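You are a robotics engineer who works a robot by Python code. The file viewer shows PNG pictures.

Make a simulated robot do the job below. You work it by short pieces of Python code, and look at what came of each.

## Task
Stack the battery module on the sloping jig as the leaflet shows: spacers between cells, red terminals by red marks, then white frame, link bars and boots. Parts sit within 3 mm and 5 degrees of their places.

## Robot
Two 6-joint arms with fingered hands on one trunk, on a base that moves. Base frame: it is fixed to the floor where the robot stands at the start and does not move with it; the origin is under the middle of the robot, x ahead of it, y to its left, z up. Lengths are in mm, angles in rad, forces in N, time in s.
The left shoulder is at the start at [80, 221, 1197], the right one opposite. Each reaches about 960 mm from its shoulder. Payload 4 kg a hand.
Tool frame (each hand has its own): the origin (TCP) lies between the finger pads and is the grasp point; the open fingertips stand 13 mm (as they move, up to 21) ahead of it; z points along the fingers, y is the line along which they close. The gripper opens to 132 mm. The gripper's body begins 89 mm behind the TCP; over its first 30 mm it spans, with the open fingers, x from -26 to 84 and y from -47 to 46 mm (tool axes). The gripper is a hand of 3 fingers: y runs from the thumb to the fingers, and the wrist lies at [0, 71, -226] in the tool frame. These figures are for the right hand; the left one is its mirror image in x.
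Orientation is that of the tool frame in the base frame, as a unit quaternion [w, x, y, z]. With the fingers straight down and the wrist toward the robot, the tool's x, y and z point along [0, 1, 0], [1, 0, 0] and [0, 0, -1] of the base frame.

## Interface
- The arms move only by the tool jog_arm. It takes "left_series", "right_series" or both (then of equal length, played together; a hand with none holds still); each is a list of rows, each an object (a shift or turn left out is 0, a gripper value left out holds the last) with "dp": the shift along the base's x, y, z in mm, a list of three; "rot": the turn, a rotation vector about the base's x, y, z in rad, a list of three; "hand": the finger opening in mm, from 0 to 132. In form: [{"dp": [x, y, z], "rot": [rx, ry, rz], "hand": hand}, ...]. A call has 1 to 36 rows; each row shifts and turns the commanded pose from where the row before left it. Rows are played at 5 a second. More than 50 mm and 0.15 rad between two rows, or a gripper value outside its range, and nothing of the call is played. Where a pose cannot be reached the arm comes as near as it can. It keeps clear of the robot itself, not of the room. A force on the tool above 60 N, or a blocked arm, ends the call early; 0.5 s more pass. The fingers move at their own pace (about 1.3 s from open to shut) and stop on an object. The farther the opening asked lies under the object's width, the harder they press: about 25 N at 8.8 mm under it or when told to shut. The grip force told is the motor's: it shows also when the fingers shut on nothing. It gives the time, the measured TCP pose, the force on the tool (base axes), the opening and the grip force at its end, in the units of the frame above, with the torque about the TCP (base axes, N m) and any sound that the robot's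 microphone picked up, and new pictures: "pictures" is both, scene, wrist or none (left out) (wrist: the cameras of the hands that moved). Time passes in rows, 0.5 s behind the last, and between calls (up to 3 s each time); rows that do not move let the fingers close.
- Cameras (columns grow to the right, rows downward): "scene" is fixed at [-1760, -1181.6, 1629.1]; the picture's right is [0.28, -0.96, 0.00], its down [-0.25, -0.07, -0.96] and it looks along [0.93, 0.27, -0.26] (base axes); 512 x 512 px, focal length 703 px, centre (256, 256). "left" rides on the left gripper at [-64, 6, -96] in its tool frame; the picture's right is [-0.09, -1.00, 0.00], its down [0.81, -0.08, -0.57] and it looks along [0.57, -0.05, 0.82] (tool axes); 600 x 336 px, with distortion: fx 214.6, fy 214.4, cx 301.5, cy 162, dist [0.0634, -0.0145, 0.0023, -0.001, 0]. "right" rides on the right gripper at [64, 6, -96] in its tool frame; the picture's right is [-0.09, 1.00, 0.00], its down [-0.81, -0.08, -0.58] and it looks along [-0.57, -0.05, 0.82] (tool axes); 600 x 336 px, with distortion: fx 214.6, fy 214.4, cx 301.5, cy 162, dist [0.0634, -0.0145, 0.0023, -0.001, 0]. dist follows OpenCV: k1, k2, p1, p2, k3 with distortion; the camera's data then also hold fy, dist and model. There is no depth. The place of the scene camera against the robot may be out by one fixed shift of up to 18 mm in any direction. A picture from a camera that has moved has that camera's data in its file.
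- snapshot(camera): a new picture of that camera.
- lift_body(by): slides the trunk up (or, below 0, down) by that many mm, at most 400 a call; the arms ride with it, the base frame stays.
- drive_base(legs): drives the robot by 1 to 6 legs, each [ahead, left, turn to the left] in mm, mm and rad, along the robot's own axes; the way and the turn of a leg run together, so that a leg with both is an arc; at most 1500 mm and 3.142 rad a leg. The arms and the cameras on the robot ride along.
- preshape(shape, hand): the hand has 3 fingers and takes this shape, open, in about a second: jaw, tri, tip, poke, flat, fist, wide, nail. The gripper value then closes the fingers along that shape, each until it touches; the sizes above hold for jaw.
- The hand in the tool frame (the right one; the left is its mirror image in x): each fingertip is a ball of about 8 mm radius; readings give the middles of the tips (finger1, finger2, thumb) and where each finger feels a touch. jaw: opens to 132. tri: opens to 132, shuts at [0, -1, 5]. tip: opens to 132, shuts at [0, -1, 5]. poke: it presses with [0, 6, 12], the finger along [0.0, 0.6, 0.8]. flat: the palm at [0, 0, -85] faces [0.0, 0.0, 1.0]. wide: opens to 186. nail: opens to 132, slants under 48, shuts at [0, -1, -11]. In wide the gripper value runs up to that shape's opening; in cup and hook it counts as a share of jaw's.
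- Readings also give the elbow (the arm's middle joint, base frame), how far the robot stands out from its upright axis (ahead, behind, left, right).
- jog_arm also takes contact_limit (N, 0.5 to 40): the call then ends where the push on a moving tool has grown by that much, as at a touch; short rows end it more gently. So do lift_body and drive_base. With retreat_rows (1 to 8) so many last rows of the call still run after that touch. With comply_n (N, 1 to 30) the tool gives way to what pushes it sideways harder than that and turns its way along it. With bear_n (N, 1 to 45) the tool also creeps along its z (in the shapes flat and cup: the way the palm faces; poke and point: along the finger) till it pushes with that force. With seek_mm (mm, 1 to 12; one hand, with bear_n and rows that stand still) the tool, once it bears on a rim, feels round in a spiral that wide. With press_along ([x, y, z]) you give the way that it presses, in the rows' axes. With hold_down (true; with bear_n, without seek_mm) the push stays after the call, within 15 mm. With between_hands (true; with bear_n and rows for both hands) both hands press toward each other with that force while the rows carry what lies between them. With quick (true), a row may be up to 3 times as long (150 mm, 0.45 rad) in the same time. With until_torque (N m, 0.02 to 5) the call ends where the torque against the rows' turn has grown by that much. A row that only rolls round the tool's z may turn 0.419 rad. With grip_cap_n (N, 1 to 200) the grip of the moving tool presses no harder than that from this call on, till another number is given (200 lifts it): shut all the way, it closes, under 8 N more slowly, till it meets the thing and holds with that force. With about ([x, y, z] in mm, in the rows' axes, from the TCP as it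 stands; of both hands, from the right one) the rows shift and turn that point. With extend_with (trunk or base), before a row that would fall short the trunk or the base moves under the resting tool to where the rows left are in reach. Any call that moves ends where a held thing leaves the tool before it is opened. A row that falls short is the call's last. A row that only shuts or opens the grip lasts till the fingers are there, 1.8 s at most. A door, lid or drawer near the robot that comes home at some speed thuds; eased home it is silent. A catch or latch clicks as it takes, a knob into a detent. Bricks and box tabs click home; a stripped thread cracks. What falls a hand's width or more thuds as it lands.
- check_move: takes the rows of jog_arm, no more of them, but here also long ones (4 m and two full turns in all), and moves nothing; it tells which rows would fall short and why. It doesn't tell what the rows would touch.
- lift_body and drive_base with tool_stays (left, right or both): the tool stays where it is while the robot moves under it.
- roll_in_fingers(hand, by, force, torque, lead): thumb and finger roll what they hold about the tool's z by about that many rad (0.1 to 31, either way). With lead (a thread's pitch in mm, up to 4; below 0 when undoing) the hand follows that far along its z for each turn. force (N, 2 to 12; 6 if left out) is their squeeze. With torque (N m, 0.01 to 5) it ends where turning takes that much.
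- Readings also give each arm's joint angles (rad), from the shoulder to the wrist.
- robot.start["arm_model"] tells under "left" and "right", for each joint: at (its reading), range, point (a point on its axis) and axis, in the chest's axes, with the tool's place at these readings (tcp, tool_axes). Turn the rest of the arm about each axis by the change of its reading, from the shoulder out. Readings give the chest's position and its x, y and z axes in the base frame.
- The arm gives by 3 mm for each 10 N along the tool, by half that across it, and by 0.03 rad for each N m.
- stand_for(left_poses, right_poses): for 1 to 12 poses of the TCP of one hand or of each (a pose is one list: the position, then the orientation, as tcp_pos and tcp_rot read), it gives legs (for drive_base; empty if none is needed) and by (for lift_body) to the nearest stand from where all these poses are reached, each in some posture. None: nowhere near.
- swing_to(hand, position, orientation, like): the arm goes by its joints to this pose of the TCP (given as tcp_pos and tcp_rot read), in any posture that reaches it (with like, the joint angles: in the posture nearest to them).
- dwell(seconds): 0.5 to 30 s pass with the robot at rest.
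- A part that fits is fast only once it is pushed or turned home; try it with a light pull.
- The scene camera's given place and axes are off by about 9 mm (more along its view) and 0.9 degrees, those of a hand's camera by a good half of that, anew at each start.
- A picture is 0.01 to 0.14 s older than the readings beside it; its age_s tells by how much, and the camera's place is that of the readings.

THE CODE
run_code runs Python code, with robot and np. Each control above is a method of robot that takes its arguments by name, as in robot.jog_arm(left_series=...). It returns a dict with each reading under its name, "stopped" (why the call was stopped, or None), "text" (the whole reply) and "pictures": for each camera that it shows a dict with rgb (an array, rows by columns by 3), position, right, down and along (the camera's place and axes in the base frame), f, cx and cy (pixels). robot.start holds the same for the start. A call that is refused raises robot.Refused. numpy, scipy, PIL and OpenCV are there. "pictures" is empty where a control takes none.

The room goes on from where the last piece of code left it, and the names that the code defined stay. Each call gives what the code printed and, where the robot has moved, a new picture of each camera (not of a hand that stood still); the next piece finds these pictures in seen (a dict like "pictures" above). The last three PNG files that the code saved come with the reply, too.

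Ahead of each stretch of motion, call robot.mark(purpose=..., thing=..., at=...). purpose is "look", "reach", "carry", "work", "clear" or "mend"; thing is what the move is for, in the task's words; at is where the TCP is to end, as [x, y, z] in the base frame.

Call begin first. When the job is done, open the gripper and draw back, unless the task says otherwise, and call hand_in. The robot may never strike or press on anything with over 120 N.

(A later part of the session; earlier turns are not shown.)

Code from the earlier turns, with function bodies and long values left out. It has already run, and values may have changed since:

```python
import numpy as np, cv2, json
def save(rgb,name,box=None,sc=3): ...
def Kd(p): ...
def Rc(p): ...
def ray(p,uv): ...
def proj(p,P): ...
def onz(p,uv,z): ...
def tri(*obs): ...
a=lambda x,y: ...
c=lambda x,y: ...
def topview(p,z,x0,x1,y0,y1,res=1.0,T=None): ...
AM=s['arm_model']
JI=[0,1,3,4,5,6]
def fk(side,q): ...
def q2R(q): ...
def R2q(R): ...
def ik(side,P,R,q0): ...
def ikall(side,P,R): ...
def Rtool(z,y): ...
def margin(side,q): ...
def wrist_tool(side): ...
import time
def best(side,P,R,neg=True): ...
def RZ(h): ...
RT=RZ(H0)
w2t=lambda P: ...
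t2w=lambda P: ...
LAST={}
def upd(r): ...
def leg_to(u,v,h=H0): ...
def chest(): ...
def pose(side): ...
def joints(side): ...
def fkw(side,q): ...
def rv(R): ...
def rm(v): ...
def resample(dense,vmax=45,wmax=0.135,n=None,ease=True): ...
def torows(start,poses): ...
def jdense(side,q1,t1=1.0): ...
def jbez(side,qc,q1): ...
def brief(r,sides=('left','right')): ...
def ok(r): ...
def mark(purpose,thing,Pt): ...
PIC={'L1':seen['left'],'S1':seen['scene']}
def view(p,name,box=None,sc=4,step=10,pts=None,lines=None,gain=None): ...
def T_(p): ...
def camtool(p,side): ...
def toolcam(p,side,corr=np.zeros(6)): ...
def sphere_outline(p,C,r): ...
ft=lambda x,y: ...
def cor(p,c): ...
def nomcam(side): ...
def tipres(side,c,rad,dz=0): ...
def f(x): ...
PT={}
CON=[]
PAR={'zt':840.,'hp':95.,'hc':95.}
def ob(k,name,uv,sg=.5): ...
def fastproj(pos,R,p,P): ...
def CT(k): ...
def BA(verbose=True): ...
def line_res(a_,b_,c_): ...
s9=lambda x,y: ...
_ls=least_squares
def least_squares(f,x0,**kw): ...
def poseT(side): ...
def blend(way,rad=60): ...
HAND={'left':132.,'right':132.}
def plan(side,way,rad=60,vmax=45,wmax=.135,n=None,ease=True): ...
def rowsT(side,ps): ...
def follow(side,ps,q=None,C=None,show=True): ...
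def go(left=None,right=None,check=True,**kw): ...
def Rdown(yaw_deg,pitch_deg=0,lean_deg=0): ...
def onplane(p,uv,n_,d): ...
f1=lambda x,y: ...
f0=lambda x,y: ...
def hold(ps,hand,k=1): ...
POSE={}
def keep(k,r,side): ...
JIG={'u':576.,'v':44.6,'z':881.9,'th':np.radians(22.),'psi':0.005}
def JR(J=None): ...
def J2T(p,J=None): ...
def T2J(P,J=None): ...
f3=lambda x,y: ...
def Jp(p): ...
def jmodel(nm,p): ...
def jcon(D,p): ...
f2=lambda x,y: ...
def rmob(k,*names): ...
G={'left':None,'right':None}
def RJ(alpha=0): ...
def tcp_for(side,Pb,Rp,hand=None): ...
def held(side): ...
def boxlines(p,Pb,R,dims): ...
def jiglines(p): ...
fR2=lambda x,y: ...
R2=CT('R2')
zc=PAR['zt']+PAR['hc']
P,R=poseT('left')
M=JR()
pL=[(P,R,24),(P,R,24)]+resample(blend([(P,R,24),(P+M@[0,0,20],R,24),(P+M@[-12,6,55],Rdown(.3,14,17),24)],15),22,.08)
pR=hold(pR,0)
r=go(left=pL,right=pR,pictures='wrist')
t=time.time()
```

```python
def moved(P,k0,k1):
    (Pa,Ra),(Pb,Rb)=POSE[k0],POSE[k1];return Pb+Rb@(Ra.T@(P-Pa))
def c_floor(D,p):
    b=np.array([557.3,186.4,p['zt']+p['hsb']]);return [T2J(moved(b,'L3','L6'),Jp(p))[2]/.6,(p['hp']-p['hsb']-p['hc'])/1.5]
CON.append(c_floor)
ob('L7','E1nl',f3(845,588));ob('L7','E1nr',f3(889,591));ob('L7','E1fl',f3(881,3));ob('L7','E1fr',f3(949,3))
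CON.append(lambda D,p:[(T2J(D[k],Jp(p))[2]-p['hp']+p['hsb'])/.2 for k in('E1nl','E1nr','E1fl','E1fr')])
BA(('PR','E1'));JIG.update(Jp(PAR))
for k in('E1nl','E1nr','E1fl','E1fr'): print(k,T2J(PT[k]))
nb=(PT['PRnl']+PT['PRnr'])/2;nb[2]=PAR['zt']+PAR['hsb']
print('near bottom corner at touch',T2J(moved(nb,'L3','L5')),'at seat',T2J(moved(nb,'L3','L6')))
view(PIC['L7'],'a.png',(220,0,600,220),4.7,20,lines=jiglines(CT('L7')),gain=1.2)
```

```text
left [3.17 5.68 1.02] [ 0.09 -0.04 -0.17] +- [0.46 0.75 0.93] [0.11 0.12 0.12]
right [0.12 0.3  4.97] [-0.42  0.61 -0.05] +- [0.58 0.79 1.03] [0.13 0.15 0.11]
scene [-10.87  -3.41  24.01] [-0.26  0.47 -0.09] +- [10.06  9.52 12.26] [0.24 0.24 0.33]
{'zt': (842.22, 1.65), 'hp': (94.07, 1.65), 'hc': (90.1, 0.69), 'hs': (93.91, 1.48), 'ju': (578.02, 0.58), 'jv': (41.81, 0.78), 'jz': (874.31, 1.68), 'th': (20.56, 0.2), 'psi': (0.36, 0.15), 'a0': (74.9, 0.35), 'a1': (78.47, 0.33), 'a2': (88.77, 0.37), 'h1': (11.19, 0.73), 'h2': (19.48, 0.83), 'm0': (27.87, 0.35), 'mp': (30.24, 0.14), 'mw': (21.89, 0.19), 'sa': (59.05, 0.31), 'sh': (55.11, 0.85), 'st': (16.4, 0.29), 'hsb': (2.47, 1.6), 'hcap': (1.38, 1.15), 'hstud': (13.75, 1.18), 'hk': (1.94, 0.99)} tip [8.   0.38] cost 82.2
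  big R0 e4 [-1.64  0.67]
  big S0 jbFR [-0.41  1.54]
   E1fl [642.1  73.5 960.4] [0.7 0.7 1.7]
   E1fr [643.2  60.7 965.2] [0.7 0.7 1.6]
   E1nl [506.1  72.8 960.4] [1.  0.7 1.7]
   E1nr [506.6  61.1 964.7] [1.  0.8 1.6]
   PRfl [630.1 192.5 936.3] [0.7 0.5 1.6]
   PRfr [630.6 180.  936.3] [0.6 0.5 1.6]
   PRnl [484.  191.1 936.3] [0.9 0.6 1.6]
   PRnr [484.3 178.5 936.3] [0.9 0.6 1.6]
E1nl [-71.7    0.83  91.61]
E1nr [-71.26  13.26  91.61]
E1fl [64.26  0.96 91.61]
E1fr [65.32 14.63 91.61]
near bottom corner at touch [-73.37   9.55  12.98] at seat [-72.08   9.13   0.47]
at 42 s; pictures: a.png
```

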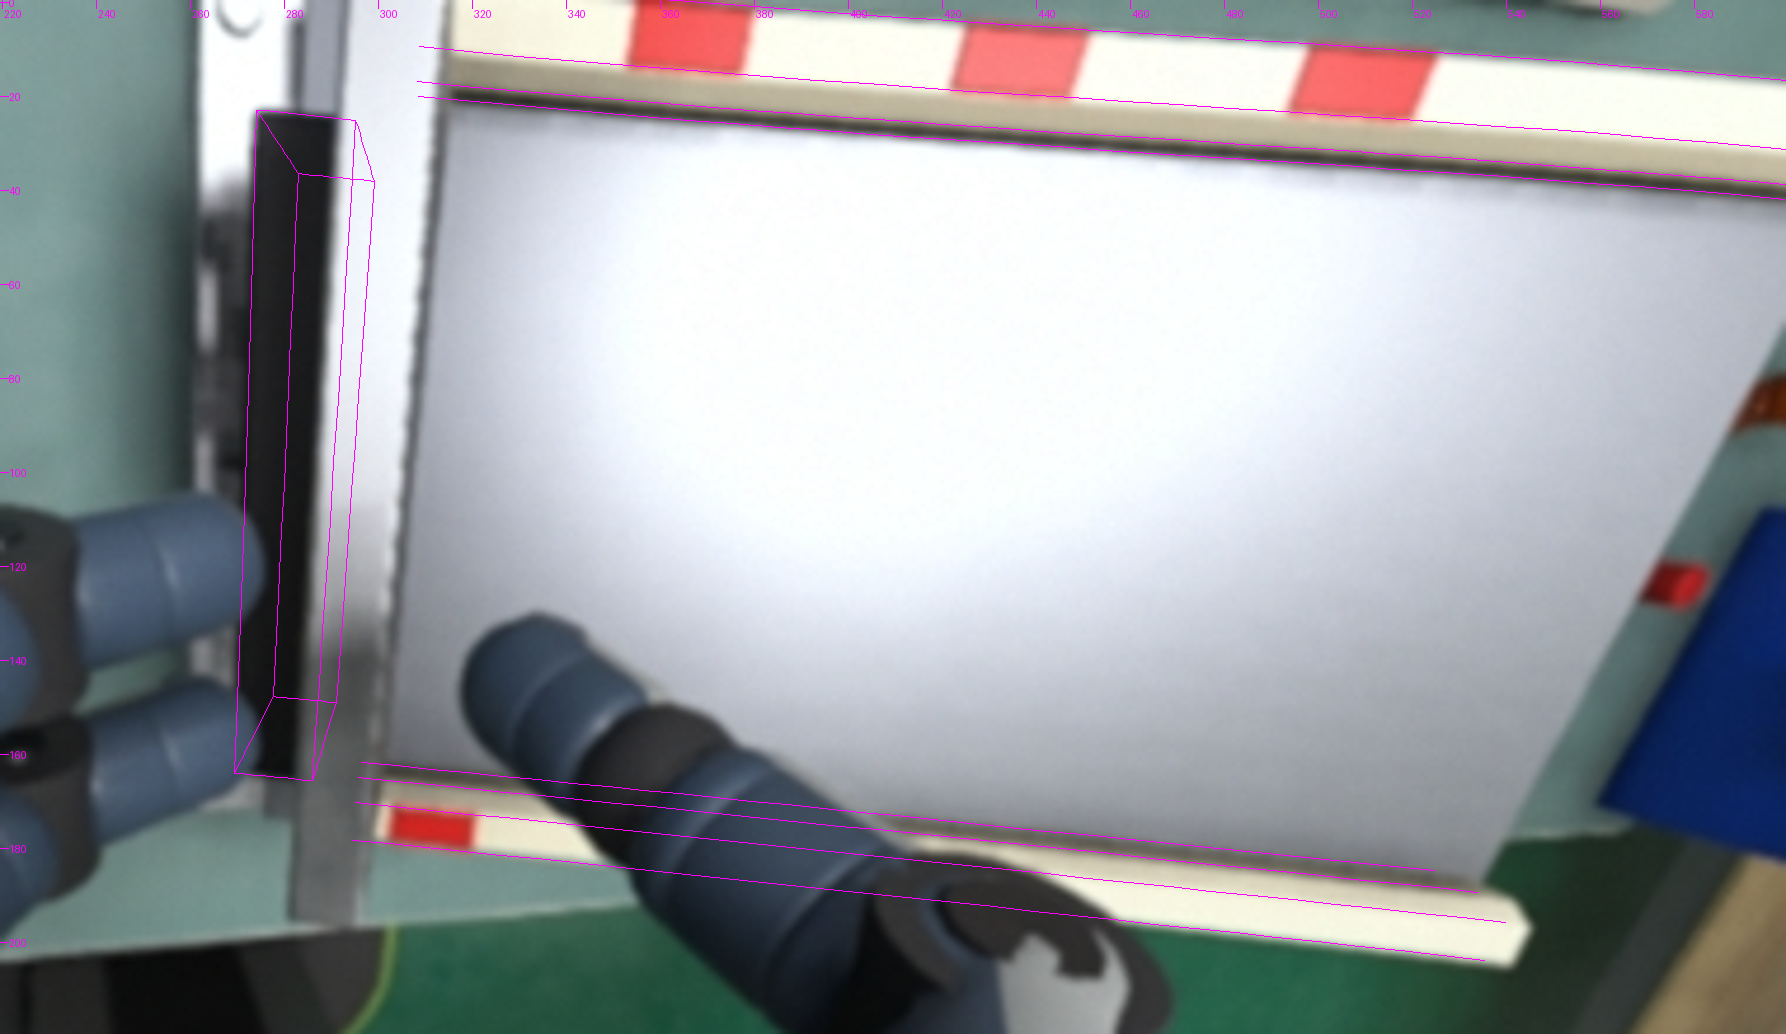

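```python
OB={}
def addbox(nm,Pb,R,dims): OB[nm]=(np.array(Pb,float)+R@[0,0,dims[2]/2],R,np.array(dims,float)/2)
I3=np.eye(3);ZT=842.2
def jigboxes():
    addbox('slope',J2T([0,130,-110]),RJ(),(192,320,110))
    for sg in(-1,1): addbox('rail%d'%sg,J2T([sg*82.5,150,0]),RJ(),(13,284,19.5))
    addbox('stop',J2T([0,-8.2,0]),RJ(),(118,16.4,55))
jigboxes()
addbox('table',[765,300,ZT-40],I3,(680,1960,40));addbox('wall',[1150,0,800],I3,(100,3000,1200))
addbox('postL',[1085,560,800],I3,(60,130,1200));addbox('postR',[1085,-660,800],I3,(60,60,1200))
lfR=RZ(np.radians(1))@rm([0,np.radians(30.5),0]);addbox('leaflet',[741,-165,848],lfR,(6,455,300));addbox('leafstand',[830,-165,ZT],I3,(170,400,15))
addbox('stack',J2T([1,6.8,0]),RJ(),(146,13.6,92))
for i,v in zip(range(1,6),(385.3,345.3,305.5,265.7,227)): addbox('s%d'%i,[556.7,v,ZT],I3,(147,3.5,94))
addbox('plate2',[556.5,424,ZT],I3,(146,12.5,94))
addbox('B',[906,-636,ZT],RZ(.026),(143,26.4,104));addbox('C',[992,-548,ZT],RZ(.2),(143,26.4,104))
addbox('L1',[745,222,ZT],RZ(-.2),(143,26.4,104));addbox('L2',[785,360,ZT],RZ(-.1),(143,26.4,104))
def handpts(side,o):
    f=lambda a_:np.interp(o,[10.5,29,63,132],a_)
    dip=(f([29,36.7,50.5,68.5]),f([-13,-14.8,-15.8,-19.6]));pip=(f([39,44.4,52,54]),f([-46,-47.7,-51,-52.5]));tip=(o/2+8,5)
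    out=[]
    for x,sg in((12,1),(-12,1),(0,-1)):
        ch=[np.array([x,sg*y,z]) for y,z in(tip,dip,pip,(37,-89))]
        for (A,B,r0,r1) in((ch[0],ch[1],8,8.5),(ch[1],ch[2],8.5,11),(ch[2],ch[3],11,12)):
            for t in np.linspace(0,1,4): out.append([*(A+(B-A)*t),r0+(r1-r0)*t])
    m=1 if side=='right' else -1
    for y in(-22,22):
        for z in(-112,-135): out.append([0,y,z,28])
    out+=[[m*64,6,-108,24],[m*45,6,-125,24]]
    for t in(.3,.65,1): out.append([0,71*t,-138-88*t,46])
    return np.array(out)
def sdist(P,skip=()):
    best_=np.full(len(P),1e9);who=np.empty(len(P),object)
    for nm,(c,R,h) in OB.items():
        if nm in skip: continue
        q=np.abs((P-c)@R)-h;d=np.linalg.norm(np.maximum(q,0),axis=1)+np.minimum(q.max(1),0)
        m=d<best_;best_[m]=d[m];who[m]=nm
    return best_,who
def partpts(dims):
    a_,b_,h_=dims;return np.array([[i*a_/2,j*b_/2,k*h_] for i in np.linspace(-1,1,7) for j in(-1,1) for k in(0,.25,.5,1)])
def clear(side,ps,dims=None,skip=(),q=None,C=None,show=True):
    fo=follow(side,ps,q,C,show);out=[]
    for e,(q_,err,pts) in zip(ps,fo):
        H=handpts(side,max(e[2],dims[1] if dims else 0));d,w=sdist(e[0]+H[:,:3]@e[1].T,skip);d-=H[:,3];i=d.argmin()
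        A=np.array([pts[3]+(pts[5]-pts[3])*t for t in np.linspace(0,1,6)]);da,wa=sdist(A,skip);da-=60
        s_='h%.0f:%s'%(d[i],w[i])
        if da.min()<40: s_+=' ARM%.0f'%da.min()
        if dims:
            b,Am=G[side];dp,wp=sdist(e[0]+(b+partpts(dims)@Am.T)@e[1].T,skip);s_+=' p%.0f:%s'%(dp.min(),wp[dp.argmin()])
        s_+=' m%.2f'%margin(side,q_)+(' ERR%.0f'%err if err>1 else '');out.append(s_)
    if show: print(' | '.join(out))
    return fo
CELL=(143,26.4,90)
P,R=POSE['R3']
Rc_=RZ(np.radians(.98+180))
G['right']=(R.T@(np.array([524.85,-639.3,ZT])-P),R.T@Rc_);print(G['right'])
def tilt(R,deg,az=0): return rm(RZ(np.radians(az))@[0,-np.radians(deg),0])@R
def cellpose(side,s0,gap,alpha,dh,ac=1.0,th=26.4,hand=0):
    """part's downhill bottom edge gap mm from the stack face s0, leaning back by alpha, lowest edge dh above the slope"""
    al=np.radians(alpha);return tcp_for(side,J2T([ac,s0+gap+th/2*np.cos(al),dh+th/2*np.sin(al)]),RJ(alpha),hand)
hov=cellpose('right',13.5,12,17,32)
print(hov[0],hov[1][:,2])
pR=plan('right',[(P+[0,0,50],R,0),([545,-590,1030],tilt(Rdown(-55),8,-30)),([570,-470,1085],tilt(Rdown(-115),24,-20)),([580,-330,1125],tilt(Rdown(-165),27,-5)),([580,-190,1112],tilt(Rdown(-180),20)),(hov[0]+[0,-45,38],tilt(hov[1],3)),hov],[30,70,70,70,70,40],45,.14)
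clear('right',pR,CELL);
```

```text
(array([-9.28, -0.65, 80.06]), array([[ 0.99, -0.  ,  0.11],
       [-0.  , -1.  ,  0.  ],
       [ 0.11, -0.  , -0.99]]))
[ 579.66   23.4  1001.74] [ 0.11 -0.07 -0.99]
right rows 32 worst margin (np.float64(-0.52), 17) maxerr 51.7 q end [-0.51  0.03  0.    1.71  0.51 -1.35  2.02] elbow [ 255. -200. 1210.] min elbow z 1207
h89:table p22:table m0.76 | h121:table p53:table m0.80 | h130:table p59:table m0.71 | h139:table p65:table m0.63 | h147:table p71:table m0.54 | h154:table p77:table m0.46 | h162:table p83:table m0.37 | h169:table p89:table m0.28 | h176:table p95:table m0.19 | h182:table p102:table m0.10 | h188:table p110:table m0.01 | h194:table p118:table m0.00 ERR13 | h200:table p126:table m0.00 ERR26 | h206:table p135:table m0.00 ERR35 | h213:table p145:table m0.00 ERR42 | h219:table p155:table m0.00 ERR48 | h224:rail-1 p166:table m0.00 ERR51 | h207:rail-1 p162:slope m0.00 ERR52 | h190:rail-1 p147:rail1 m0.00 ERR50 | h177:rail-1 p134:rail1 m0.00 ERR45 | h166:rail-1 p121:rail1 m0.00 ERR36 | h155:slope p108:rail1 m0.00 ERR24 | h140:slope p89:rail1 m0.00 ERR6 | h129:slope p55:rail-1 m0.08 | h121:slope p36:rail-1 m0.20 | h114:slope p34:rail-1 m0.30 | h115:rail-1 p34:rail-1 m0.39 | h114:slope p32:rail-1 m0.46 | h113:slope p31:rail-1 m0.51 | h74:stack p26:rail-1 m0.57 | h42:stack p18:rail-1 m0.63 | h27:stack p12:stack m0.66
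at 42 s; pictures: none, as the robot has not moved
```

```python
from scipy.interpolate import BSpline
def fkv(side,Q):
    m=AM[side];N=len(Q);R=np.tile(I3,(N,1,1));t=np.zeros((N,3));pts={}
    for j in JI:
        p=np.array(m['point'][j]);pts[j]=R@p+t
        ax=np.array(m['axis'][j]);ax=ax/np.linalg.norm(ax);K=np.array([[0,-ax[2],ax[1]],[ax[2],0,-ax[0]],[-ax[1],ax[0],0]])
        a_=(Q[:,JI.index(j)]-m['at'][j])[:,None,None];Rj=I3+np.sin(a_)*K+(1-np.cos(a_))*(K@K)
        t=np.einsum('nij,nj->ni',R,p-Rj@p)+t;R=R@Rj
    A=np.array(m['tool_axes']).T;u,_,vt=np.linalg.svd(A)
    return R@np.array(m['tcp'])+t,R@(u@vt),pts[3],pts[5]
def chestT(C=None):
    if C is not None: return np.array(C,float),I3
    Cw,Rb=chest();return w2t(Cw),RT.T@Rb
def ikT(side,e,q0,C=None):
    Ct,Rb=chestT(C);return ik(side,Rb.T@(e[0]-Ct),Rb.T@e[1],q0)
def optpath(side,A,B,qA,qB,dims=None,dirA=None,dirB=None,clr=25,wt=1.,skip=(),C=None,nc=5,mg=.1,N=36):
    """A,B: (P,R,hand) ends in bench axes. returns dense poses"""
    Ct,Rb=chestT(C);k=3;n_=nc+2;kn=np.r_[[0]*k,np.linspace(0,1,n_-k+1),[1]*k]
    ts=np.linspace(0,1,N);Bm=BSpline.design_matrix(ts,kn,k).toarray();rg=np.array(AM[side]['range'])[JI]
    H=handpts(side,max(A[2],B[2],dims[1] if dims else 0));pp=H[:,:3];rr_=H[:,3]
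    if dims: b,Am=G[side];x=(b+partpts(dims)@Am.T)[::4];x2=(b+partpts(dims)@Am.T)[3::4];pp=np.r_[pp,x,x2];rr_=np.r_[rr_,np.zeros(len(x)+len(x2))]
    def poses(Q):
        p,R,el,wr=fkv(side,Q);return Ct+p@Rb.T,Rb@R,Ct+el@Rb.T,Ct+wr@Rb.T
    def dmin(p,R):
        X=p[:,None]+np.einsum('nij,mj->nmi',R,pp);d=np.full(X.shape[:2],1e9)
        for nm,(c,Ro,h) in OB.items():
            if nm in skip: continue
            q=np.abs((X-c)@Ro)-h;d=np.minimum(d,np.linalg.norm(np.maximum(q,0),axis=2)+np.minimum(q.max(2),0))
        return (d-rr_).min(1)
    d0=dmin(np.array([A[0],B[0]]),np.array([A[1],B[1]]));need=np.minimum(clr,np.minimum(d0[0]+ts*200,d0[1]+(1-ts)*200))
    def ctrl(x): return np.vstack([qA[JI],x.reshape(nc,6),qB[JI]])
    def f(x):
        Q=Bm@ctrl(x);p,R,el,wr=poses(Q);dp=np.diff(p,axis=0);dR=np.diff(R,axis=0).reshape(N-1,9)/1.414
        up=-R[:,2,2] if not dims else (R@G[side][1])[:,2,2]
        out=[dp.ravel()/45,dR.ravel()/.135,np.diff(dp,axis=0).ravel()/8,np.diff(dR,axis=0).ravel()/.03,wt*np.arccos(np.clip(up,-1,.99999))*1.5,np.maximum(0,need-dmin(p,R))/2,np.maximum(0,mg-np.minimum(Q-rg[:,0],rg[:,1]-Q)).ravel()*100]
        for dd,v in((dirA,dp[0]),(dirB,dp[-1])):
            if dd is not None: out.append((v/np.linalg.norm(v)-np.array(dd)/np.linalg.norm(dd))*4)
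        return np.concatenate(out)
    x0=np.array([qA[JI]+(qB-qA)[JI]*t for t in np.linspace(0,1,n_)[1:-1]]).ravel()
    r=_ls(f,x0,max_nfev=40)
    tt=np.linspace(0,1,100);p,R,_,_=poses(BSpline.design_matrix(tt,kn,k).toarray()@ctrl(r.x))
    return [(p[i],R[i],A[2]+(B[2]-A[2])*tt[i]) for i in range(100)]
def smooth_to(side,A,B,qB0,pre=(),post=(),vmax=45,wmax=.14,**kw):
    P,R=poseT(side);q=joints(side);C=kw.get('C')
    qA,e1=ikT(side,A,q,C);qB,e2=ikT(side,B,qB0 if qB0 is not None else qA,C)
    if max(e1,e2)>1: print('END UNREACHABLE',e1,e2)
    d=blend([(P,R,HAND[side])]+list(pre)+[A],20)+optpath(side,A,B,qA,qB,**kw)[1:]
    if post: d+=blend([B]+list(post),20)[1:]
    return resample(d,vmax,wmax)
t=time.time()
P,R=poseT('right')
pR=smooth_to('right',(P+[0,0,20],R,0),hov,[-.5,0,0,1.7,.5,-1.35,2],dims=CELL,dirA=[0,0,1],dirB=[0,.5,-1])
print(time.time()-t);clear('right',pR,CELL)
for e in pR: print(e[0].round(),'tilt %.0f'%np.degrees(np.arccos((e[1]@G['right'][1])[2,2])),end='; ')
```

```text
5.080875396728516
right rows 31 worst margin (np.float64(0.34), 17) maxerr 0.0 q end [-0.51  0.03  0.    1.71  0.51 -1.35  2.02] elbow [ 255. -200. 1210.] min elbow z 1208
h87:table p20:table m0.77 | h98:table p25:table m0.86 | h106:table p28:table m0.80 | h111:table p29:table m0.77 | h113:table p28:table m0.75 | h113:table p26:table m0.75 | h112:table p25:table m0.75 | h104:leaflet p26:table m0.76 | h78:leaflet p28:table m0.77 | h51:leaflet p9:leaflet m0.76 | h28:leaflet p5:leaflet m0.73 | h23:leaflet p0:leaflet m0.68 | h23:leaflet p-0:leaflet m0.60 | h24:leaflet p1:leaflet m0.52 | h24:leaflet p1:leaflet m0.43 | h21:leaflet p1:leaflet m0.37 | h22:leaflet p1:leaflet m0.34 | h31:leaflet p-1:leaflet m0.34 | h48:leaflet p-3:leaflet m0.35 | h72:leaflet p13:leaflet m0.38 | h99:leaflet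 p40:leaflet m0.42 | h98:stack p43:rail1 m0.46 | h83:stack p28:rail1 m0.49 | h73:stack p23:rail1 m0.52 | h64:stack p26:stack m0.55 | h56:stack p16:stack m0.58 | h48:stack p14:stack m0.60 | h40:stack p10:stack m0.62 | h34:stack p11:stack m0.64 | h29:stack p11:stack m0.65 | h27:stack p12:stack m0.66
[ 527. -638.  943.] tilt 0; [ 568. -625.  954.] tilt 5; [ 606. -609.  962.] tilt 9; [ 641. -592.  967.] tilt 15; [ 671. -574.  970.] tilt 20; [ 697. -554.  972.] tilt 26; [ 718. -534.  972.] tilt 32; [ 736. -511.  972.] tilt 37; [ 750. -486.  973.] tilt 42; [ 760. -458.  974.] tilt 46; [ 767. -423.  975.] tilt 49; [ 770. -383.  977.] tilt 49; [ 772. -338.  982.] tilt 49; [ 773. -294.  989.] tilt 46; [ 781. -252. 1003.] tilt 44; [ 794. -215. 1023.] tilt 43; [ 804. -176. 1044.] tilt 42; [ 802. -134. 1058.] tilt 42; [ 784.  -94. 1065.] tilt 43; [ 757.  -58. 1068.] tilt 43; [ 724.  -28. 1067.] tilt 41; [ 692.   -8. 1062.] tilt 38; [ 668.    3. 1055.] tilt 34; [ 648.   10. 1046.] tilt 29; [ 632.   13. 1038.] tilt 24; [ 619.   15. 1029.] tilt 19; [ 607.   16. 1021.] tilt 14; [ 597.   18. 1014.] tilt 9; [ 588.   20. 1007.] tilt 5; [ 582.   22. 1004.] tilt 4; [ 580.   23. 1002.] tilt 4;
at 42 s; pictures: none, as the robot has not moved
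```

```python
def optpath(side,A,B,qA,qB,dims=None,dirA=None,dirB=None,clr=25,wt=3.,skip=(),C=None,nc=5,mg=.09,N=36,j6=None,lift=0):
    Ct,Rb=chestT(C);k=3;n_=nc+2;kn=np.r_[[0]*k,np.linspace(0,1,n_-k+1),[1]*k]
    ts=np.linspace(0,1,N);Bm=BSpline.design_matrix(ts,kn,k).toarray();rg=np.array(AM[side]['range'])[JI]
    H=handpts(side,max(A[2],B[2],dims[1] if dims else 0));pp=H[:,:3];rr_=H[:,3]
    if dims:
        b,Am=G[side];x=b+np.array([[i*dims[0]/2,j*dims[1]/2,kk*dims[2]] for i in(-1,-.5,0,.5,1) for j in(-1,1) for kk in(0,1)])@Am.T;pp=np.r_[pp,x];rr_=np.r_[rr_,np.zeros(len(x))]
    def poses(Q):
        p,R,el,wr=fkv(side,Q);return Ct+p@Rb.T,Rb@R,Ct+el@Rb.T,Ct+wr@Rb.T
    def dmin(p,R):
        X=p[:,None]+np.einsum('nij,mj->nmi',R,pp);d=np.full(X.shape[:2],1e9)
        for nm,(c,Ro,h) in OB.items():
            if nm in skip: continue
            q=np.abs((X-c)@Ro)-h;d=np.minimum(d,np.linalg.norm(np.maximum(q,0),axis=2)+np.minimum(q.max(2),0)-(15 if nm in('leaflet','wall','table') else 0))
        return (d-rr_).min(1)
    d0=dmin(np.array([A[0],B[0]]),np.array([A[1],B[1]]))
    def ctrl(x): return np.vstack([qA[JI],x.reshape(nc,6),qB[JI]])
    def f(x):
        Q=Bm@ctrl(x);p,R,el,wr=poses(Q);dp=np.diff(p,axis=0);dR=np.diff(R,axis=0).reshape(N-1,9)/1.414
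        need=np.minimum(clr,np.minimum(d0[0]+.3*np.linalg.norm(p-A[0],axis=1),d0[1]+.3*np.linalg.norm(p-B[0],axis=1)))
        up=-R[:,2,2] if not dims else (R@G[side][1])[:,2,2]
        out=[dp.ravel()/45,dR.ravel()/.135,np.diff(dp,axis=0).ravel()/10,np.diff(dR,axis=0).ravel()/.04,wt*np.arccos(np.clip(up,-1,.99999))*1.5,np.maximum(0,need-dmin(p,R))/2,np.maximum(0,mg-np.minimum(Q-rg[:,0],rg[:,1]-Q)).ravel()*100]
        for dd,v in((dirA,dp[0]),(dirB,dp[-1])):
            if dd is not None: out.append((v/np.linalg.norm(v)-np.array(dd)/np.linalg.norm(dd))*4)
        return np.concatenate(out)
    x0=np.array([qA[JI]+(qB-qA)[JI]*t for t in np.linspace(0,1,n_)[1:-1]])
    if j6: x0[1:-1,4]=j6
    x0[:,2]+=lift
    r=_ls(f,x0.ravel(),max_nfev=50)
    tt=np.linspace(0,1,100);p,R,_,_=poses(BSpline.design_matrix(tt,kn,k).toarray()@ctrl(r.x))
    return [(p[i],R[i],A[2]+(B[2]-A[2])*tt[i]) for i in range(100)]
def showpath(side,ps,load=True):
    print('; '.join('%d,%d,%d t%.0f'%(*e[0],np.degrees(np.arccos(min(1,(e[1]@G[side][1])[2,2] if load else -e[1][2,2])))) for e in ps))
pR=smooth_to('right',(P+[0,0,25],R,0),hov,[-.5,0,0,1.7,.5,-1.35,2],dims=CELL,dirA=[0,0,1],dirB=[0,.5,-1],j6=-1.9,lift=.3)
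clear('right',pR,CELL);showpath('right',pR)
```

```text
right rows 29 worst margin (np.float64(0.09), 19) maxerr 0.0 q end [-0.51  0.03  0.    1.71  0.51 -1.35  2.02] elbow [ 255. -200. 1210.] min elbow z 1210
h89:table p22:table m0.76 | h107:table p40:table m0.80 | h121:table p55:table m0.68 | h132:table p64:table m0.57 | h140:table p70:table m0.47 | h144:table p72:table m0.37 | h144:table p71:table m0.28 | h140:table p66:table m0.21 | h133:table p60:table m0.16 | h124:table p52:table m0.12 | h115:table p44:table m0.10 | h108:table p40:table m0.09 | h104:table p40:table m0.09 | h104:table p45:table m0.09 | h100:slope p31:slope m0.09 | h68:slope p19:slope m0.09 | h39:rail1 p27:slope m0.09 | h21:rail1 p32:slope m0.09 | h49:rail1 p26:slope m0.09 | h82:rail1 p17:rail1 m0.09 | h112:rail1 p25:rail1 m0.10 | h128:rail1 p39:rail1 m0.12 | h131:rail1 p49:rail1 m0.15 | h129:rail1 p64:rail1 m0.20 | h111:stack p65:stack m0.27 | h88:stack p46:stack m0.35 | h61:stack p27:stack m0.47 | h38:stack p17:stack m0.59 | h27:stack p12:stack m0.66
524,-638,945 t0; 524,-637,963 t1; 527,-630,977 t1; 533,-620,988 t1; 542,-605,995 t2; 552,-588,999 t4; 563,-567,1000 t6; 574,-544,997 t9; 583,-520,991 t12; 591,-494,984 t15; 598,-469,976 t18; 605,-443,970 t20; 613,-416,966 t23; 622,-387,968 t25; 636,-355,975 t26; 655,-319,992 t28; 674,-284,1012 t28; 690,-248,1033 t29; 701,-210,1054 t28; 707,-171,1073 t27; 706,-129,1090 t25; 692,-89,1098 t21; 670,-59,1095 t16; 648,-38,1086 t11; 626,-21,1072 t7; 606,-5,1055 t4; 590,8,1032 t3; 581,18,1012 t4; 579,23,1001 t4
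at 42 s; pictures: none, as the robot has not moved
```

```python
pR=smooth_to('right',(P+[0,0,25],R,0),hov,[-.5,0,0,1.7,.5,-1.35,2],dims=CELL,dirA=[0,0,1],dirB=[0,.5,-1],j6=-1.9,lift=.3,clr=33)
clear('right',pR,CELL)
pL=plan('left',[([558,150,1005],Rdown(.3,12,6),14),([556.7,226.5,990],Rdown(.3,12),12),([556.7,226.5,966],Rdown(.3,10),12)],[40,20],28,.08)
clear('left',pL)
mark('carry','first cell',pR[-1][0])
r=go(left=pL,right=pR,pictures='wrist');print(LAST['right_fingertips'],w2t(LAST['right_moment']))
keep('L8',r,'left');keep('R4',r,'right')
fa=view(PIC['L8'],'a.png',None,3,20);fb=view(PIC['R4'],'b.png',None,3,20,lines=jiglines(CT('R4'))+boxlines(CT('R4'),*held('right'),CELL))
view(PIC['R4'],'c.png',None,3,20)
```

```text
right rows 29 worst margin (np.float64(0.09), 19) maxerr 0.0 q end [-0.51  0.03  0.    1.71  0.51 -1.35  2.02] elbow [ 255. -200. 1210.] min elbow z 1210
h88:table p22:table m0.76 | h105:table p39:table m0.81 | h119:table p52:table m0.69 | h130:table p64:table m0.58 | h139:table p72:table m0.47 | h145:table p77:table m0.36 | h147:table p77:table m0.27 | h144:table p73:table m0.20 | h136:table p65:table m0.15 | h128:table p56:table m0.11 | h120:table p50:table m0.10 | h115:table p48:table m0.09 | h114:table p51:table m0.09 | h118:table p58:slope m0.09 | h107:slope p36:slope m0.09 | h78:slope p26:slope m0.09 | h49:rail1 p40:rail1 m0.09 | h39:rail1 p45:rail1 m0.09 | h63:rail1 p41:slope m0.09 | h96:rail1 p27:rail1 m0.09 | h123:rail1 p34:rail1 m0.10 | h134:rail1 p46:rail1 m0.12 | h134:rail1 p51:rail1 m0.15 | h131:rail1 p64:rail1 m0.19 | h116:stack p66:rail1 m0.25 | h91:stack p50:stack m0.34 | h62:stack p29:stack m0.46 | h38:stack p17:stack m0.59 | h27:stack p12:stack m0.66
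left rows 8 worst margin (np.float64(0.35), 5) maxerr 0.0 q end [ 0.25 -0.18  0.    1.8   0.72 -1.64  1.3 ] elbow [ 185.  211. 1208.] min elbow z 1208
h38:stack m0.57 | h44:stack m0.51 | h59:stack m0.46 | h63:s5 m0.42 | h47:s5 m0.38 | h39:s5 m0.35 | h26:s5 m0.36 | h18:s5 m0.37
left T [557.9 224.9 966.6] z [0.174, 0.003, -0.985] y [-0.009, 1.0, 0.001] F [-0.4 -0.4  0.2] open 11.4 grip 0.1 q [ 0.24 -0.19  0.    1.82  0.71 -1.63  1.31] touch None
right T [ 579.6   24.2 1000.9] z [0.109, -0.064, -0.992] y [0.004, -0.998, 0.065] F [-0.1  0.8 -7.5] open 22.2 grip 24.9 q [-0.51  0.02  0.    1.72  0.51 -1.35  2.02] touch [[12.2, 12.2, 5.2], [-10.7, 11.7, 4.6], [0.6, -15.9, 4.7]]
t 49.0 base [106.0, -80.0, -0.655] chest [109.1, -82.7, 1584.0] stopped None
  >> left joints allow a turn about the tool's z of: [0.698, -1.396]
  >> right joints allow a turn about the tool's z of: [0.698, -1.047]
  >> stops so far: 1
[[12.0, 16.3, 5.3], [-11.4, 17.2, 4.9], [-0.3, -19.3, 4.6]] [ 0.02  0.01 -0.03]
at 49 s; pictures: scene, right, left, a.png, b.png, c.png
```

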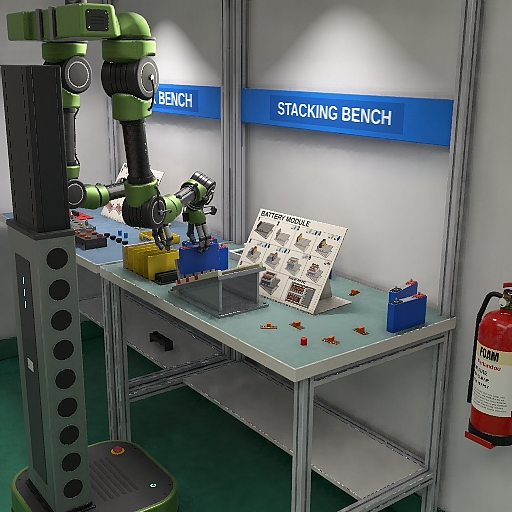

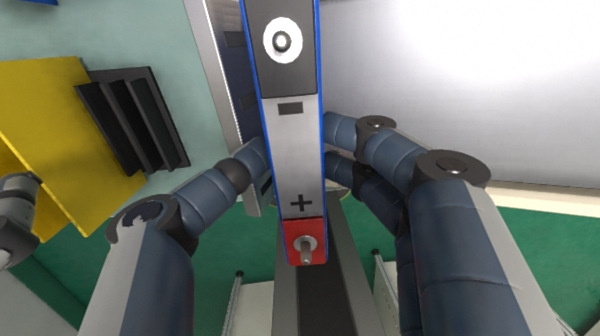

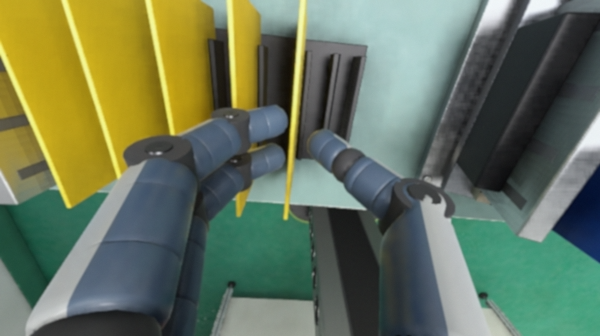

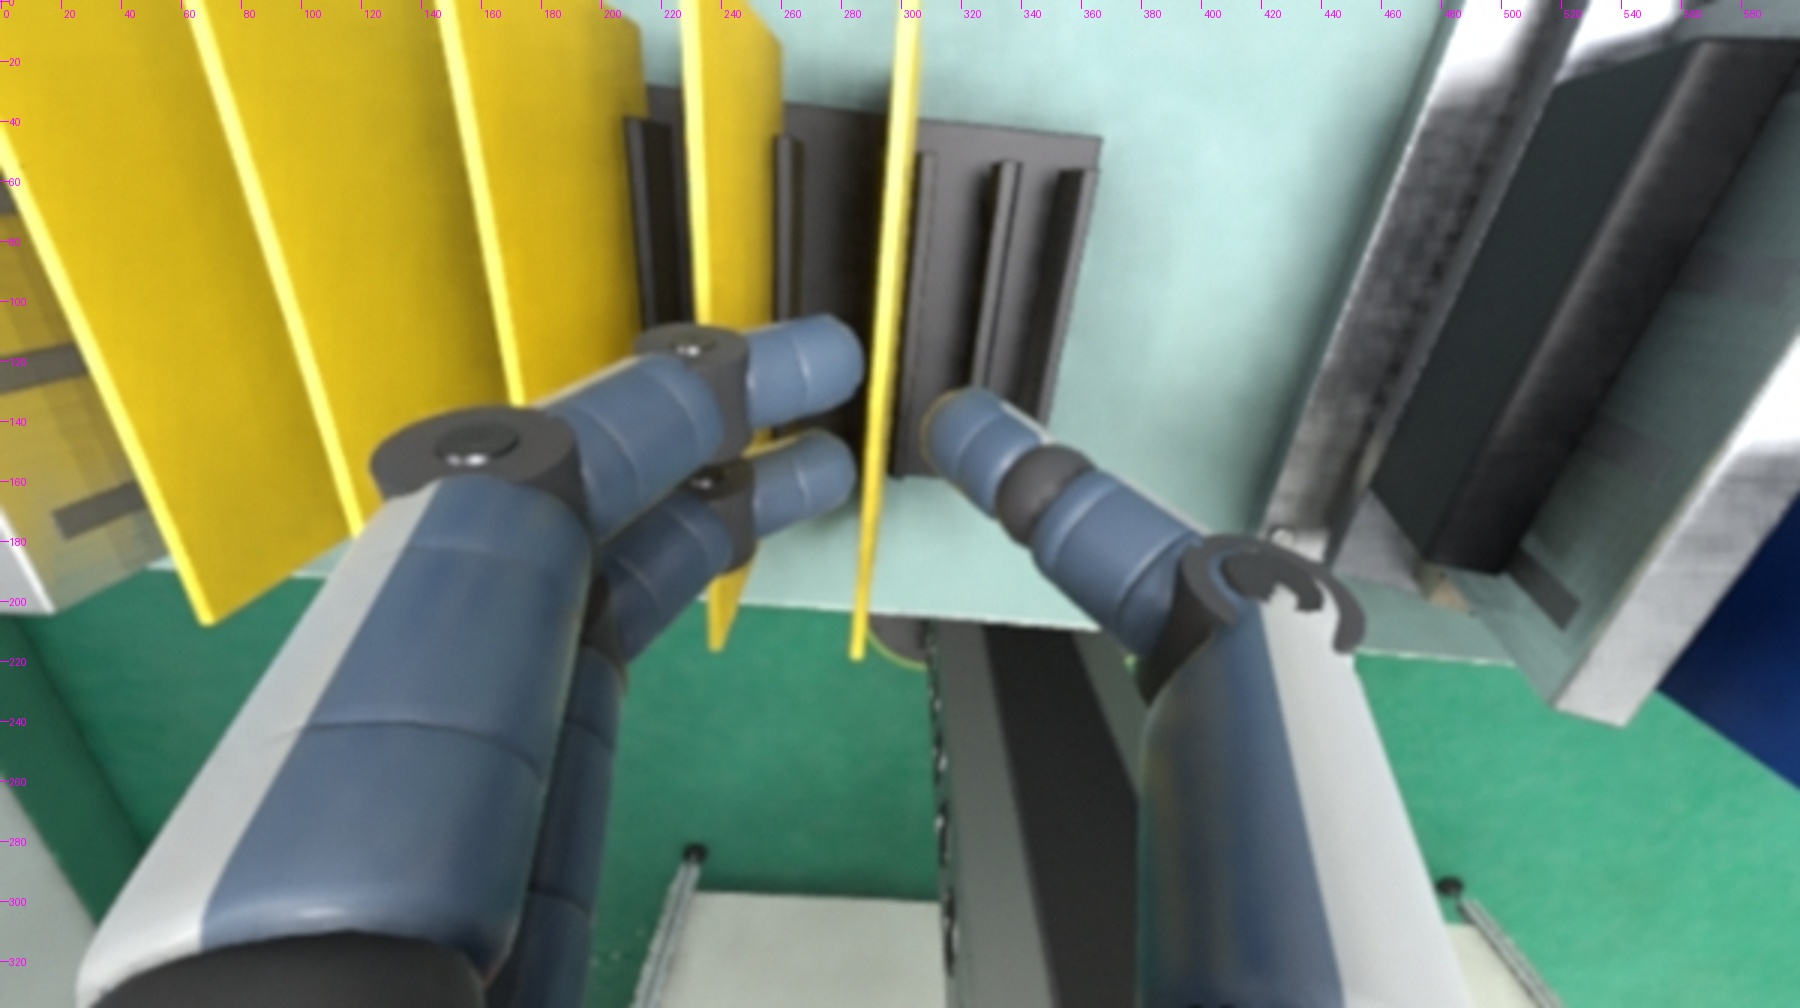

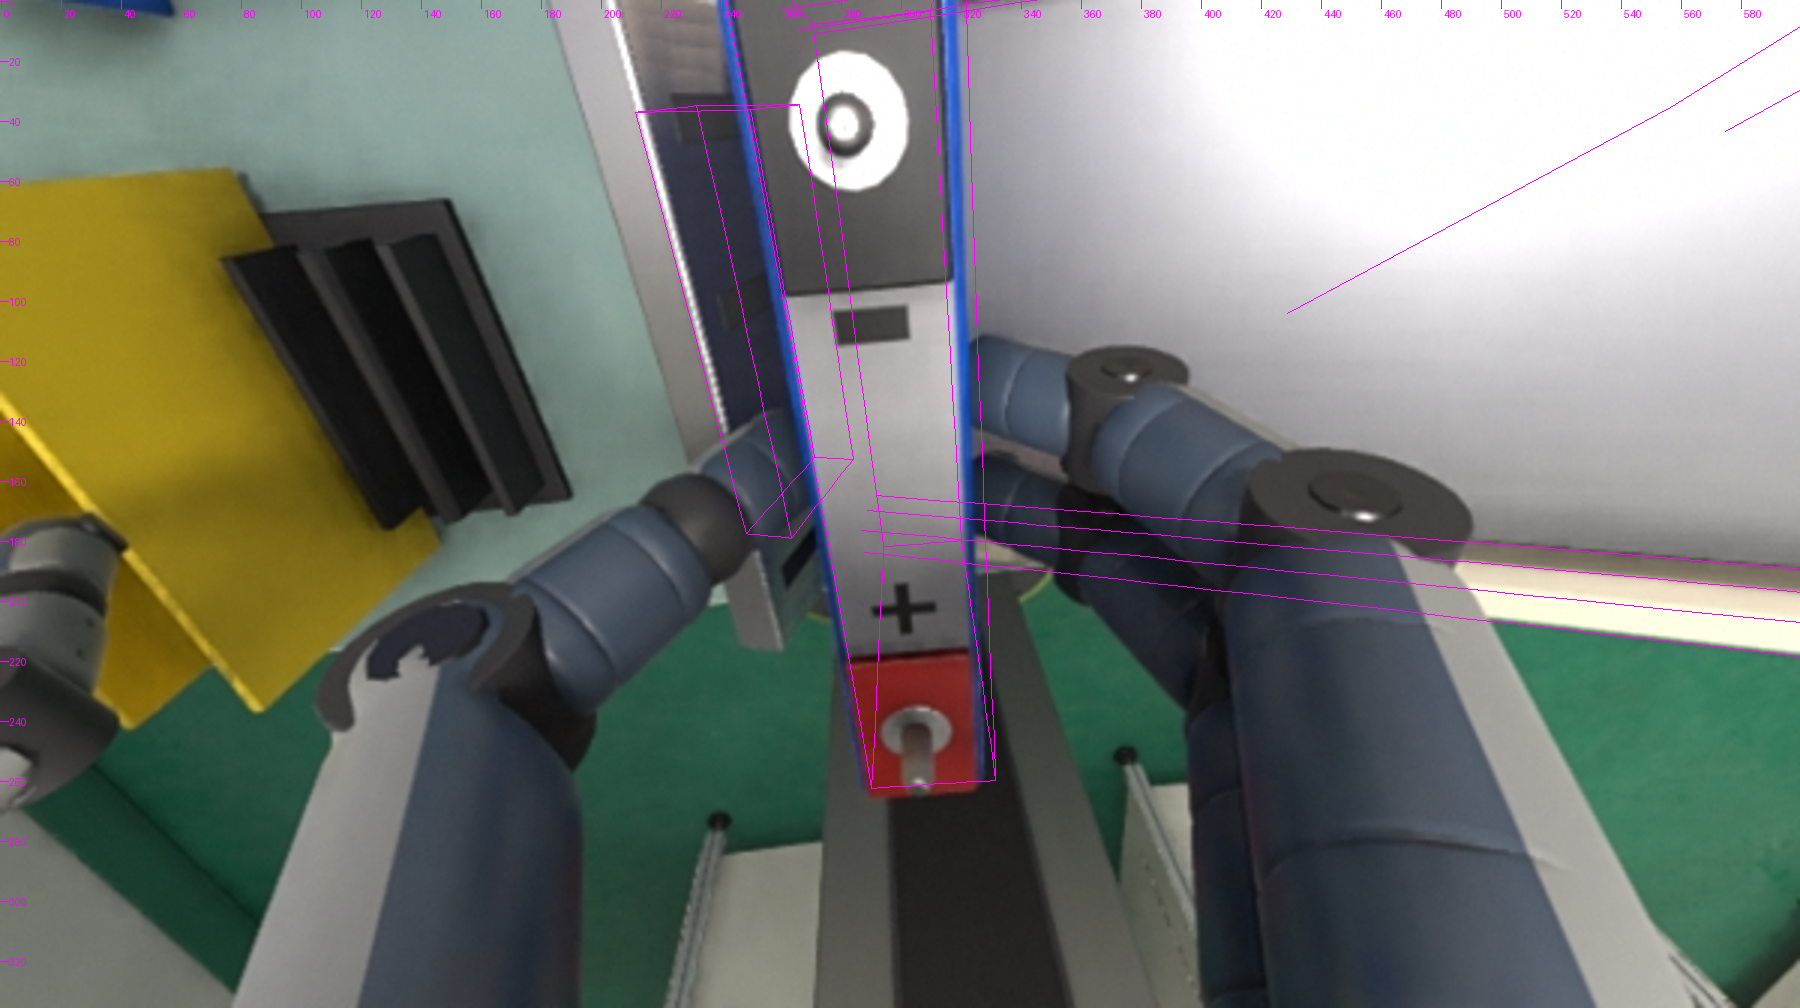

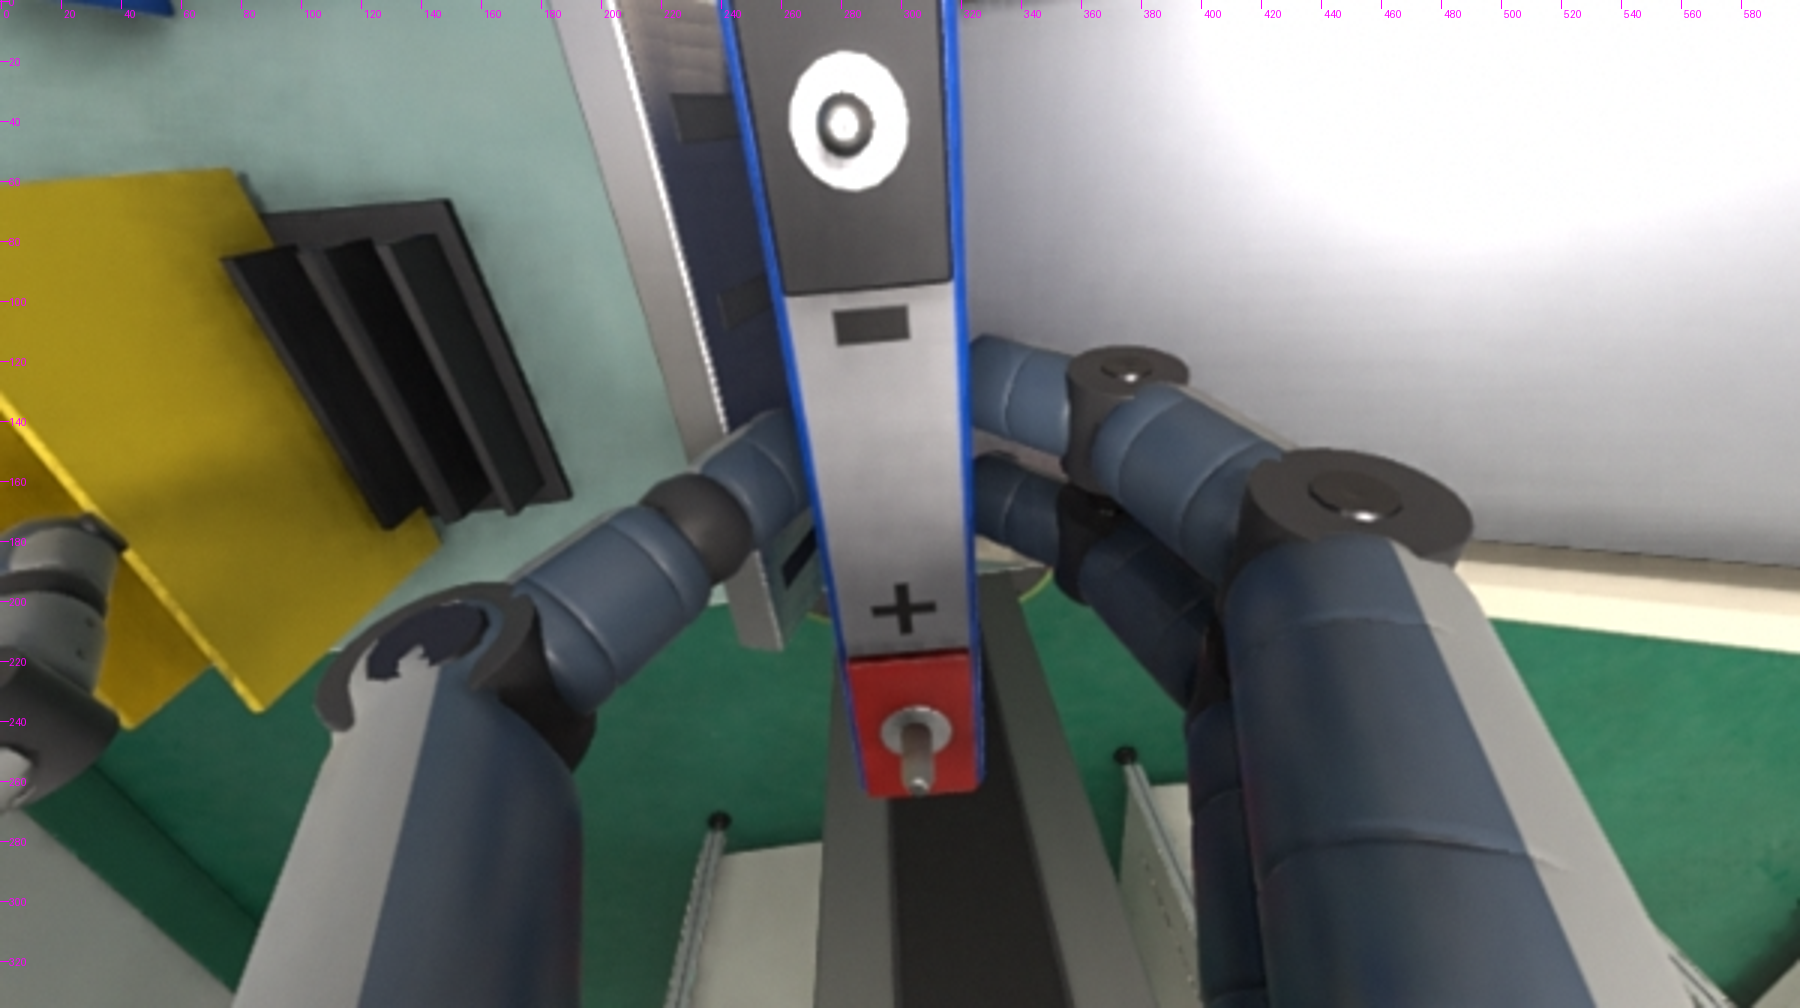

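```python
for nm,u in [('rkFR',(452,199)),('s5n2',(260,711)),('s5bf',(231,168)),('s5bn',(441,543)),('E1nl',(740,647)),('E1nr',(782,651)),('j_ftN5',(1600,550)),('j_cbN5',(1600,574)),('j_otN5',(1600,634)),('s4n',(130,727))]: ob('R4',nm,f3(*u),.6)
for nm,u in [('s5n2',(857,657)),('s4n',(717,648)),('s1n',(207,622)),('rkFR',(1102,138)),('E1nl',(1553,707)),('E1nr',(1626,727)),('j_stNL',(1424,560)),('j_stNR',(1503,575)),('j_sbNL',(1371,488)),('j_stFL',(1697,42)),('s5f2',(909,3))]: ob('L8',nm,f3(*u),.7)
CON.append(lambda D,p:(D['s5f2'][2]-p['zt']-p['hs'])/.2)
BA(('s5','s4','E1'));JIG.update(Jp(PAR));jigboxes()
for k in('E1nl','E1nr','E1fl','E1fr'): print(k,T2J(PT[k]))
cA=(PT['A_pb']+PT['A_pr'])/2;cA[2]=PAR['zt'];d_=PT['A_pr']-PT['A_pb'];RA=RZ(np.arctan2(d_[1],d_[0]))
CM={k[2:]:(PT[k]-cA)@RA for k in PT if k.startswith('A_')}
for k,v in CM.items(): print(k,v.round(1),end=' ')
def pnp(cam,model,picks,Pb0,R0_,sp=(3,3,3),sr=(.03,.03,.03)):
    X=np.array([model[k] for k in picks]);U=np.array(list(picks.values()));piv=np.array([0,0,X[:,2].mean()-10]);c0=Pb0+R0_@piv
    def get(x): R=R0_@rm(x[3:]);return c0+R0_@x[:3]-R@piv,R
    def f(x): Pb,R=get(x);return np.r_[(proj(cam,Pb+X@R.T)-U).ravel()/.5,x[:3]/sp,x[3:]/sr]
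    r=_ls(f,np.zeros(6));print('pnp shift',r.x[:3],'rot deg',np.degrees(r.x[3:]),'rms px %.2f'%(np.sqrt(np.mean(r.fun[:-6]**2))*.5));return get(r.x)
P,R=POSE['R3'];G['right']=(R.T@(cA-P),R.T@RA@RZ(np.pi))
F180=RZ(np.pi)
Pb,Rp=held('right')
pk={k:f3(*u) for k,u in dict(bir=(783,296),bil=(951,280),rir=(848,661),ril=(968,653),minus=(871,325),plus=(903,608),pb=(849,120),sb=(844,124),pr=(916,731),sr=(920,787),cfr=(867,798),cfl=(977,791)).items()}
Pb,Rp=pnp(CT('R4'),CM,pk,Pb,Rp@F180.T) if False else pnp(CT('R4'),CM,pk,Pb,Rp@F180)
P,R=POSE['R4'];G['right']=(R.T@(Pb-P),R.T@Rp@F180);print(G['right'],T2J(Pb))
```

```text
left [3.11 5.56 0.85] [ 0.13 -0.06 -0.21] +- [0.43 0.72 0.87] [0.1  0.11 0.09]
right [-0.21  0.33  5.47] [-0.45  0.8  -0.11] +- [0.55 0.75 0.93] [0.11 0.13 0.09]
scene [-10.84  -3.03  24.5 ] [-0.24  0.47 -0.13] +- [ 9.99  9.47 12.23] [0.24 0.24 0.32]
{'zt': (841.73, 1.52), 'hp': (94.51, 1.26), 'hc': (90.18, 0.68), 'hs': (94.88, 1.14), 'ju': (578.34, 0.48), 'jv': (41.92, 0.63), 'jz': (874.48, 1.5), 'th': (20.58, 0.18), 'psi': (0.38, 0.12), 'a0': (74.75, 0.31), 'a1': (78.35, 0.3), 'a2': (88.66, 0.34), 'h1': (11.4, 0.64), 'h2': (19.56, 0.74), 'm0': (27.66, 0.34), 'mp': (30.19, 0.13), 'mw': (21.86, 0.18), 'sa': (58.92, 0.26), 'sh': (54.8, 0.73), 'st': (16.52, 0.27), 'hsb': (3.16, 1.3), 'hcap': (1.34, 1.14), 'hstud': (13.72, 1.17), 'hk': (2.03, 0.98)} tip [8.01 0.45] cost 97.8
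  big R0 e4 [-1.87  0.53]
  big R4 rkFR [-1.4   0.15]
  big S0 jbFR [-0.35  1.47]
   E1fl [642.3  73.7 960.3] [0.6 0.6 1.3]
   E1fr [643.5  60.9 965.1] [0.6 0.6 1.3]
   E1nl [506.4  73.  960.3] [0.6 0.5 1.2]
   E1nr [506.7  61.2 964.6] [0.6 0.5 1.2]
   s4f [630.6 266.5 936.6] [0.7 0.7 1.3]
   s4n [483.5 265.  936.6] [0.7 0.6 1.3]
   s5bf [630.7 225.6 844.9] [0.6 0.6 1.5]
   s5bn [483.1 224.9 844.9] [0.7 0.7 1.5]
   s5f [630.8 226.3 936.6] [0.6 0.7 1.3]
   s5f2 [625.8 228.8 936.6] [0.6 0.6 1.3]
   s5n [483.4 225.2 936.6] [0.7 0.6 1.3]
   s5n2 [483.3 228.2 936.7] [0.7 0.5 1.3]
E1nl [-71.74   0.65  91.38]
E1nr [-71.5   13.17  91.3 ]
E1fl [64.19  0.81 91.35]
E1fr [65.25 14.49 91.35]
tfl [71.3 13.  90.2] tfr [ 71.  -13.4  90.2] bil [-33.4  11.2  91.5] bir [-33.3 -11.1  91.5] cfl [71.7 11.3 91.5] cfr [ 71.7 -11.9  91.5] minus [-28.2  -0.2  90.2] pb [-52.5   0.   91.7] plus [23.  -0.  90.2] pr [52.5  0.  91.7] ril [33.3 10.9 91.5] rir [ 32.8 -11.2  91.5] sb [-52.4  -0.  103.9] sr [ 52.5   0.  103.9] pnp shift [ 0.51 -1.56  0.33] rot deg [-1.3   0.17 -0.46] rms px 0.27
(array([-10.09,  -4.14,  80.08]), array([[ 0.99,  0.  ,  0.11],
       [ 0.  , -1.  ,  0.03],
       [ 0.11, -0.03, -0.99]])) [-0.23 33.67 36.08]
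at 49 s; pictures: none, as the robot has not moved
```

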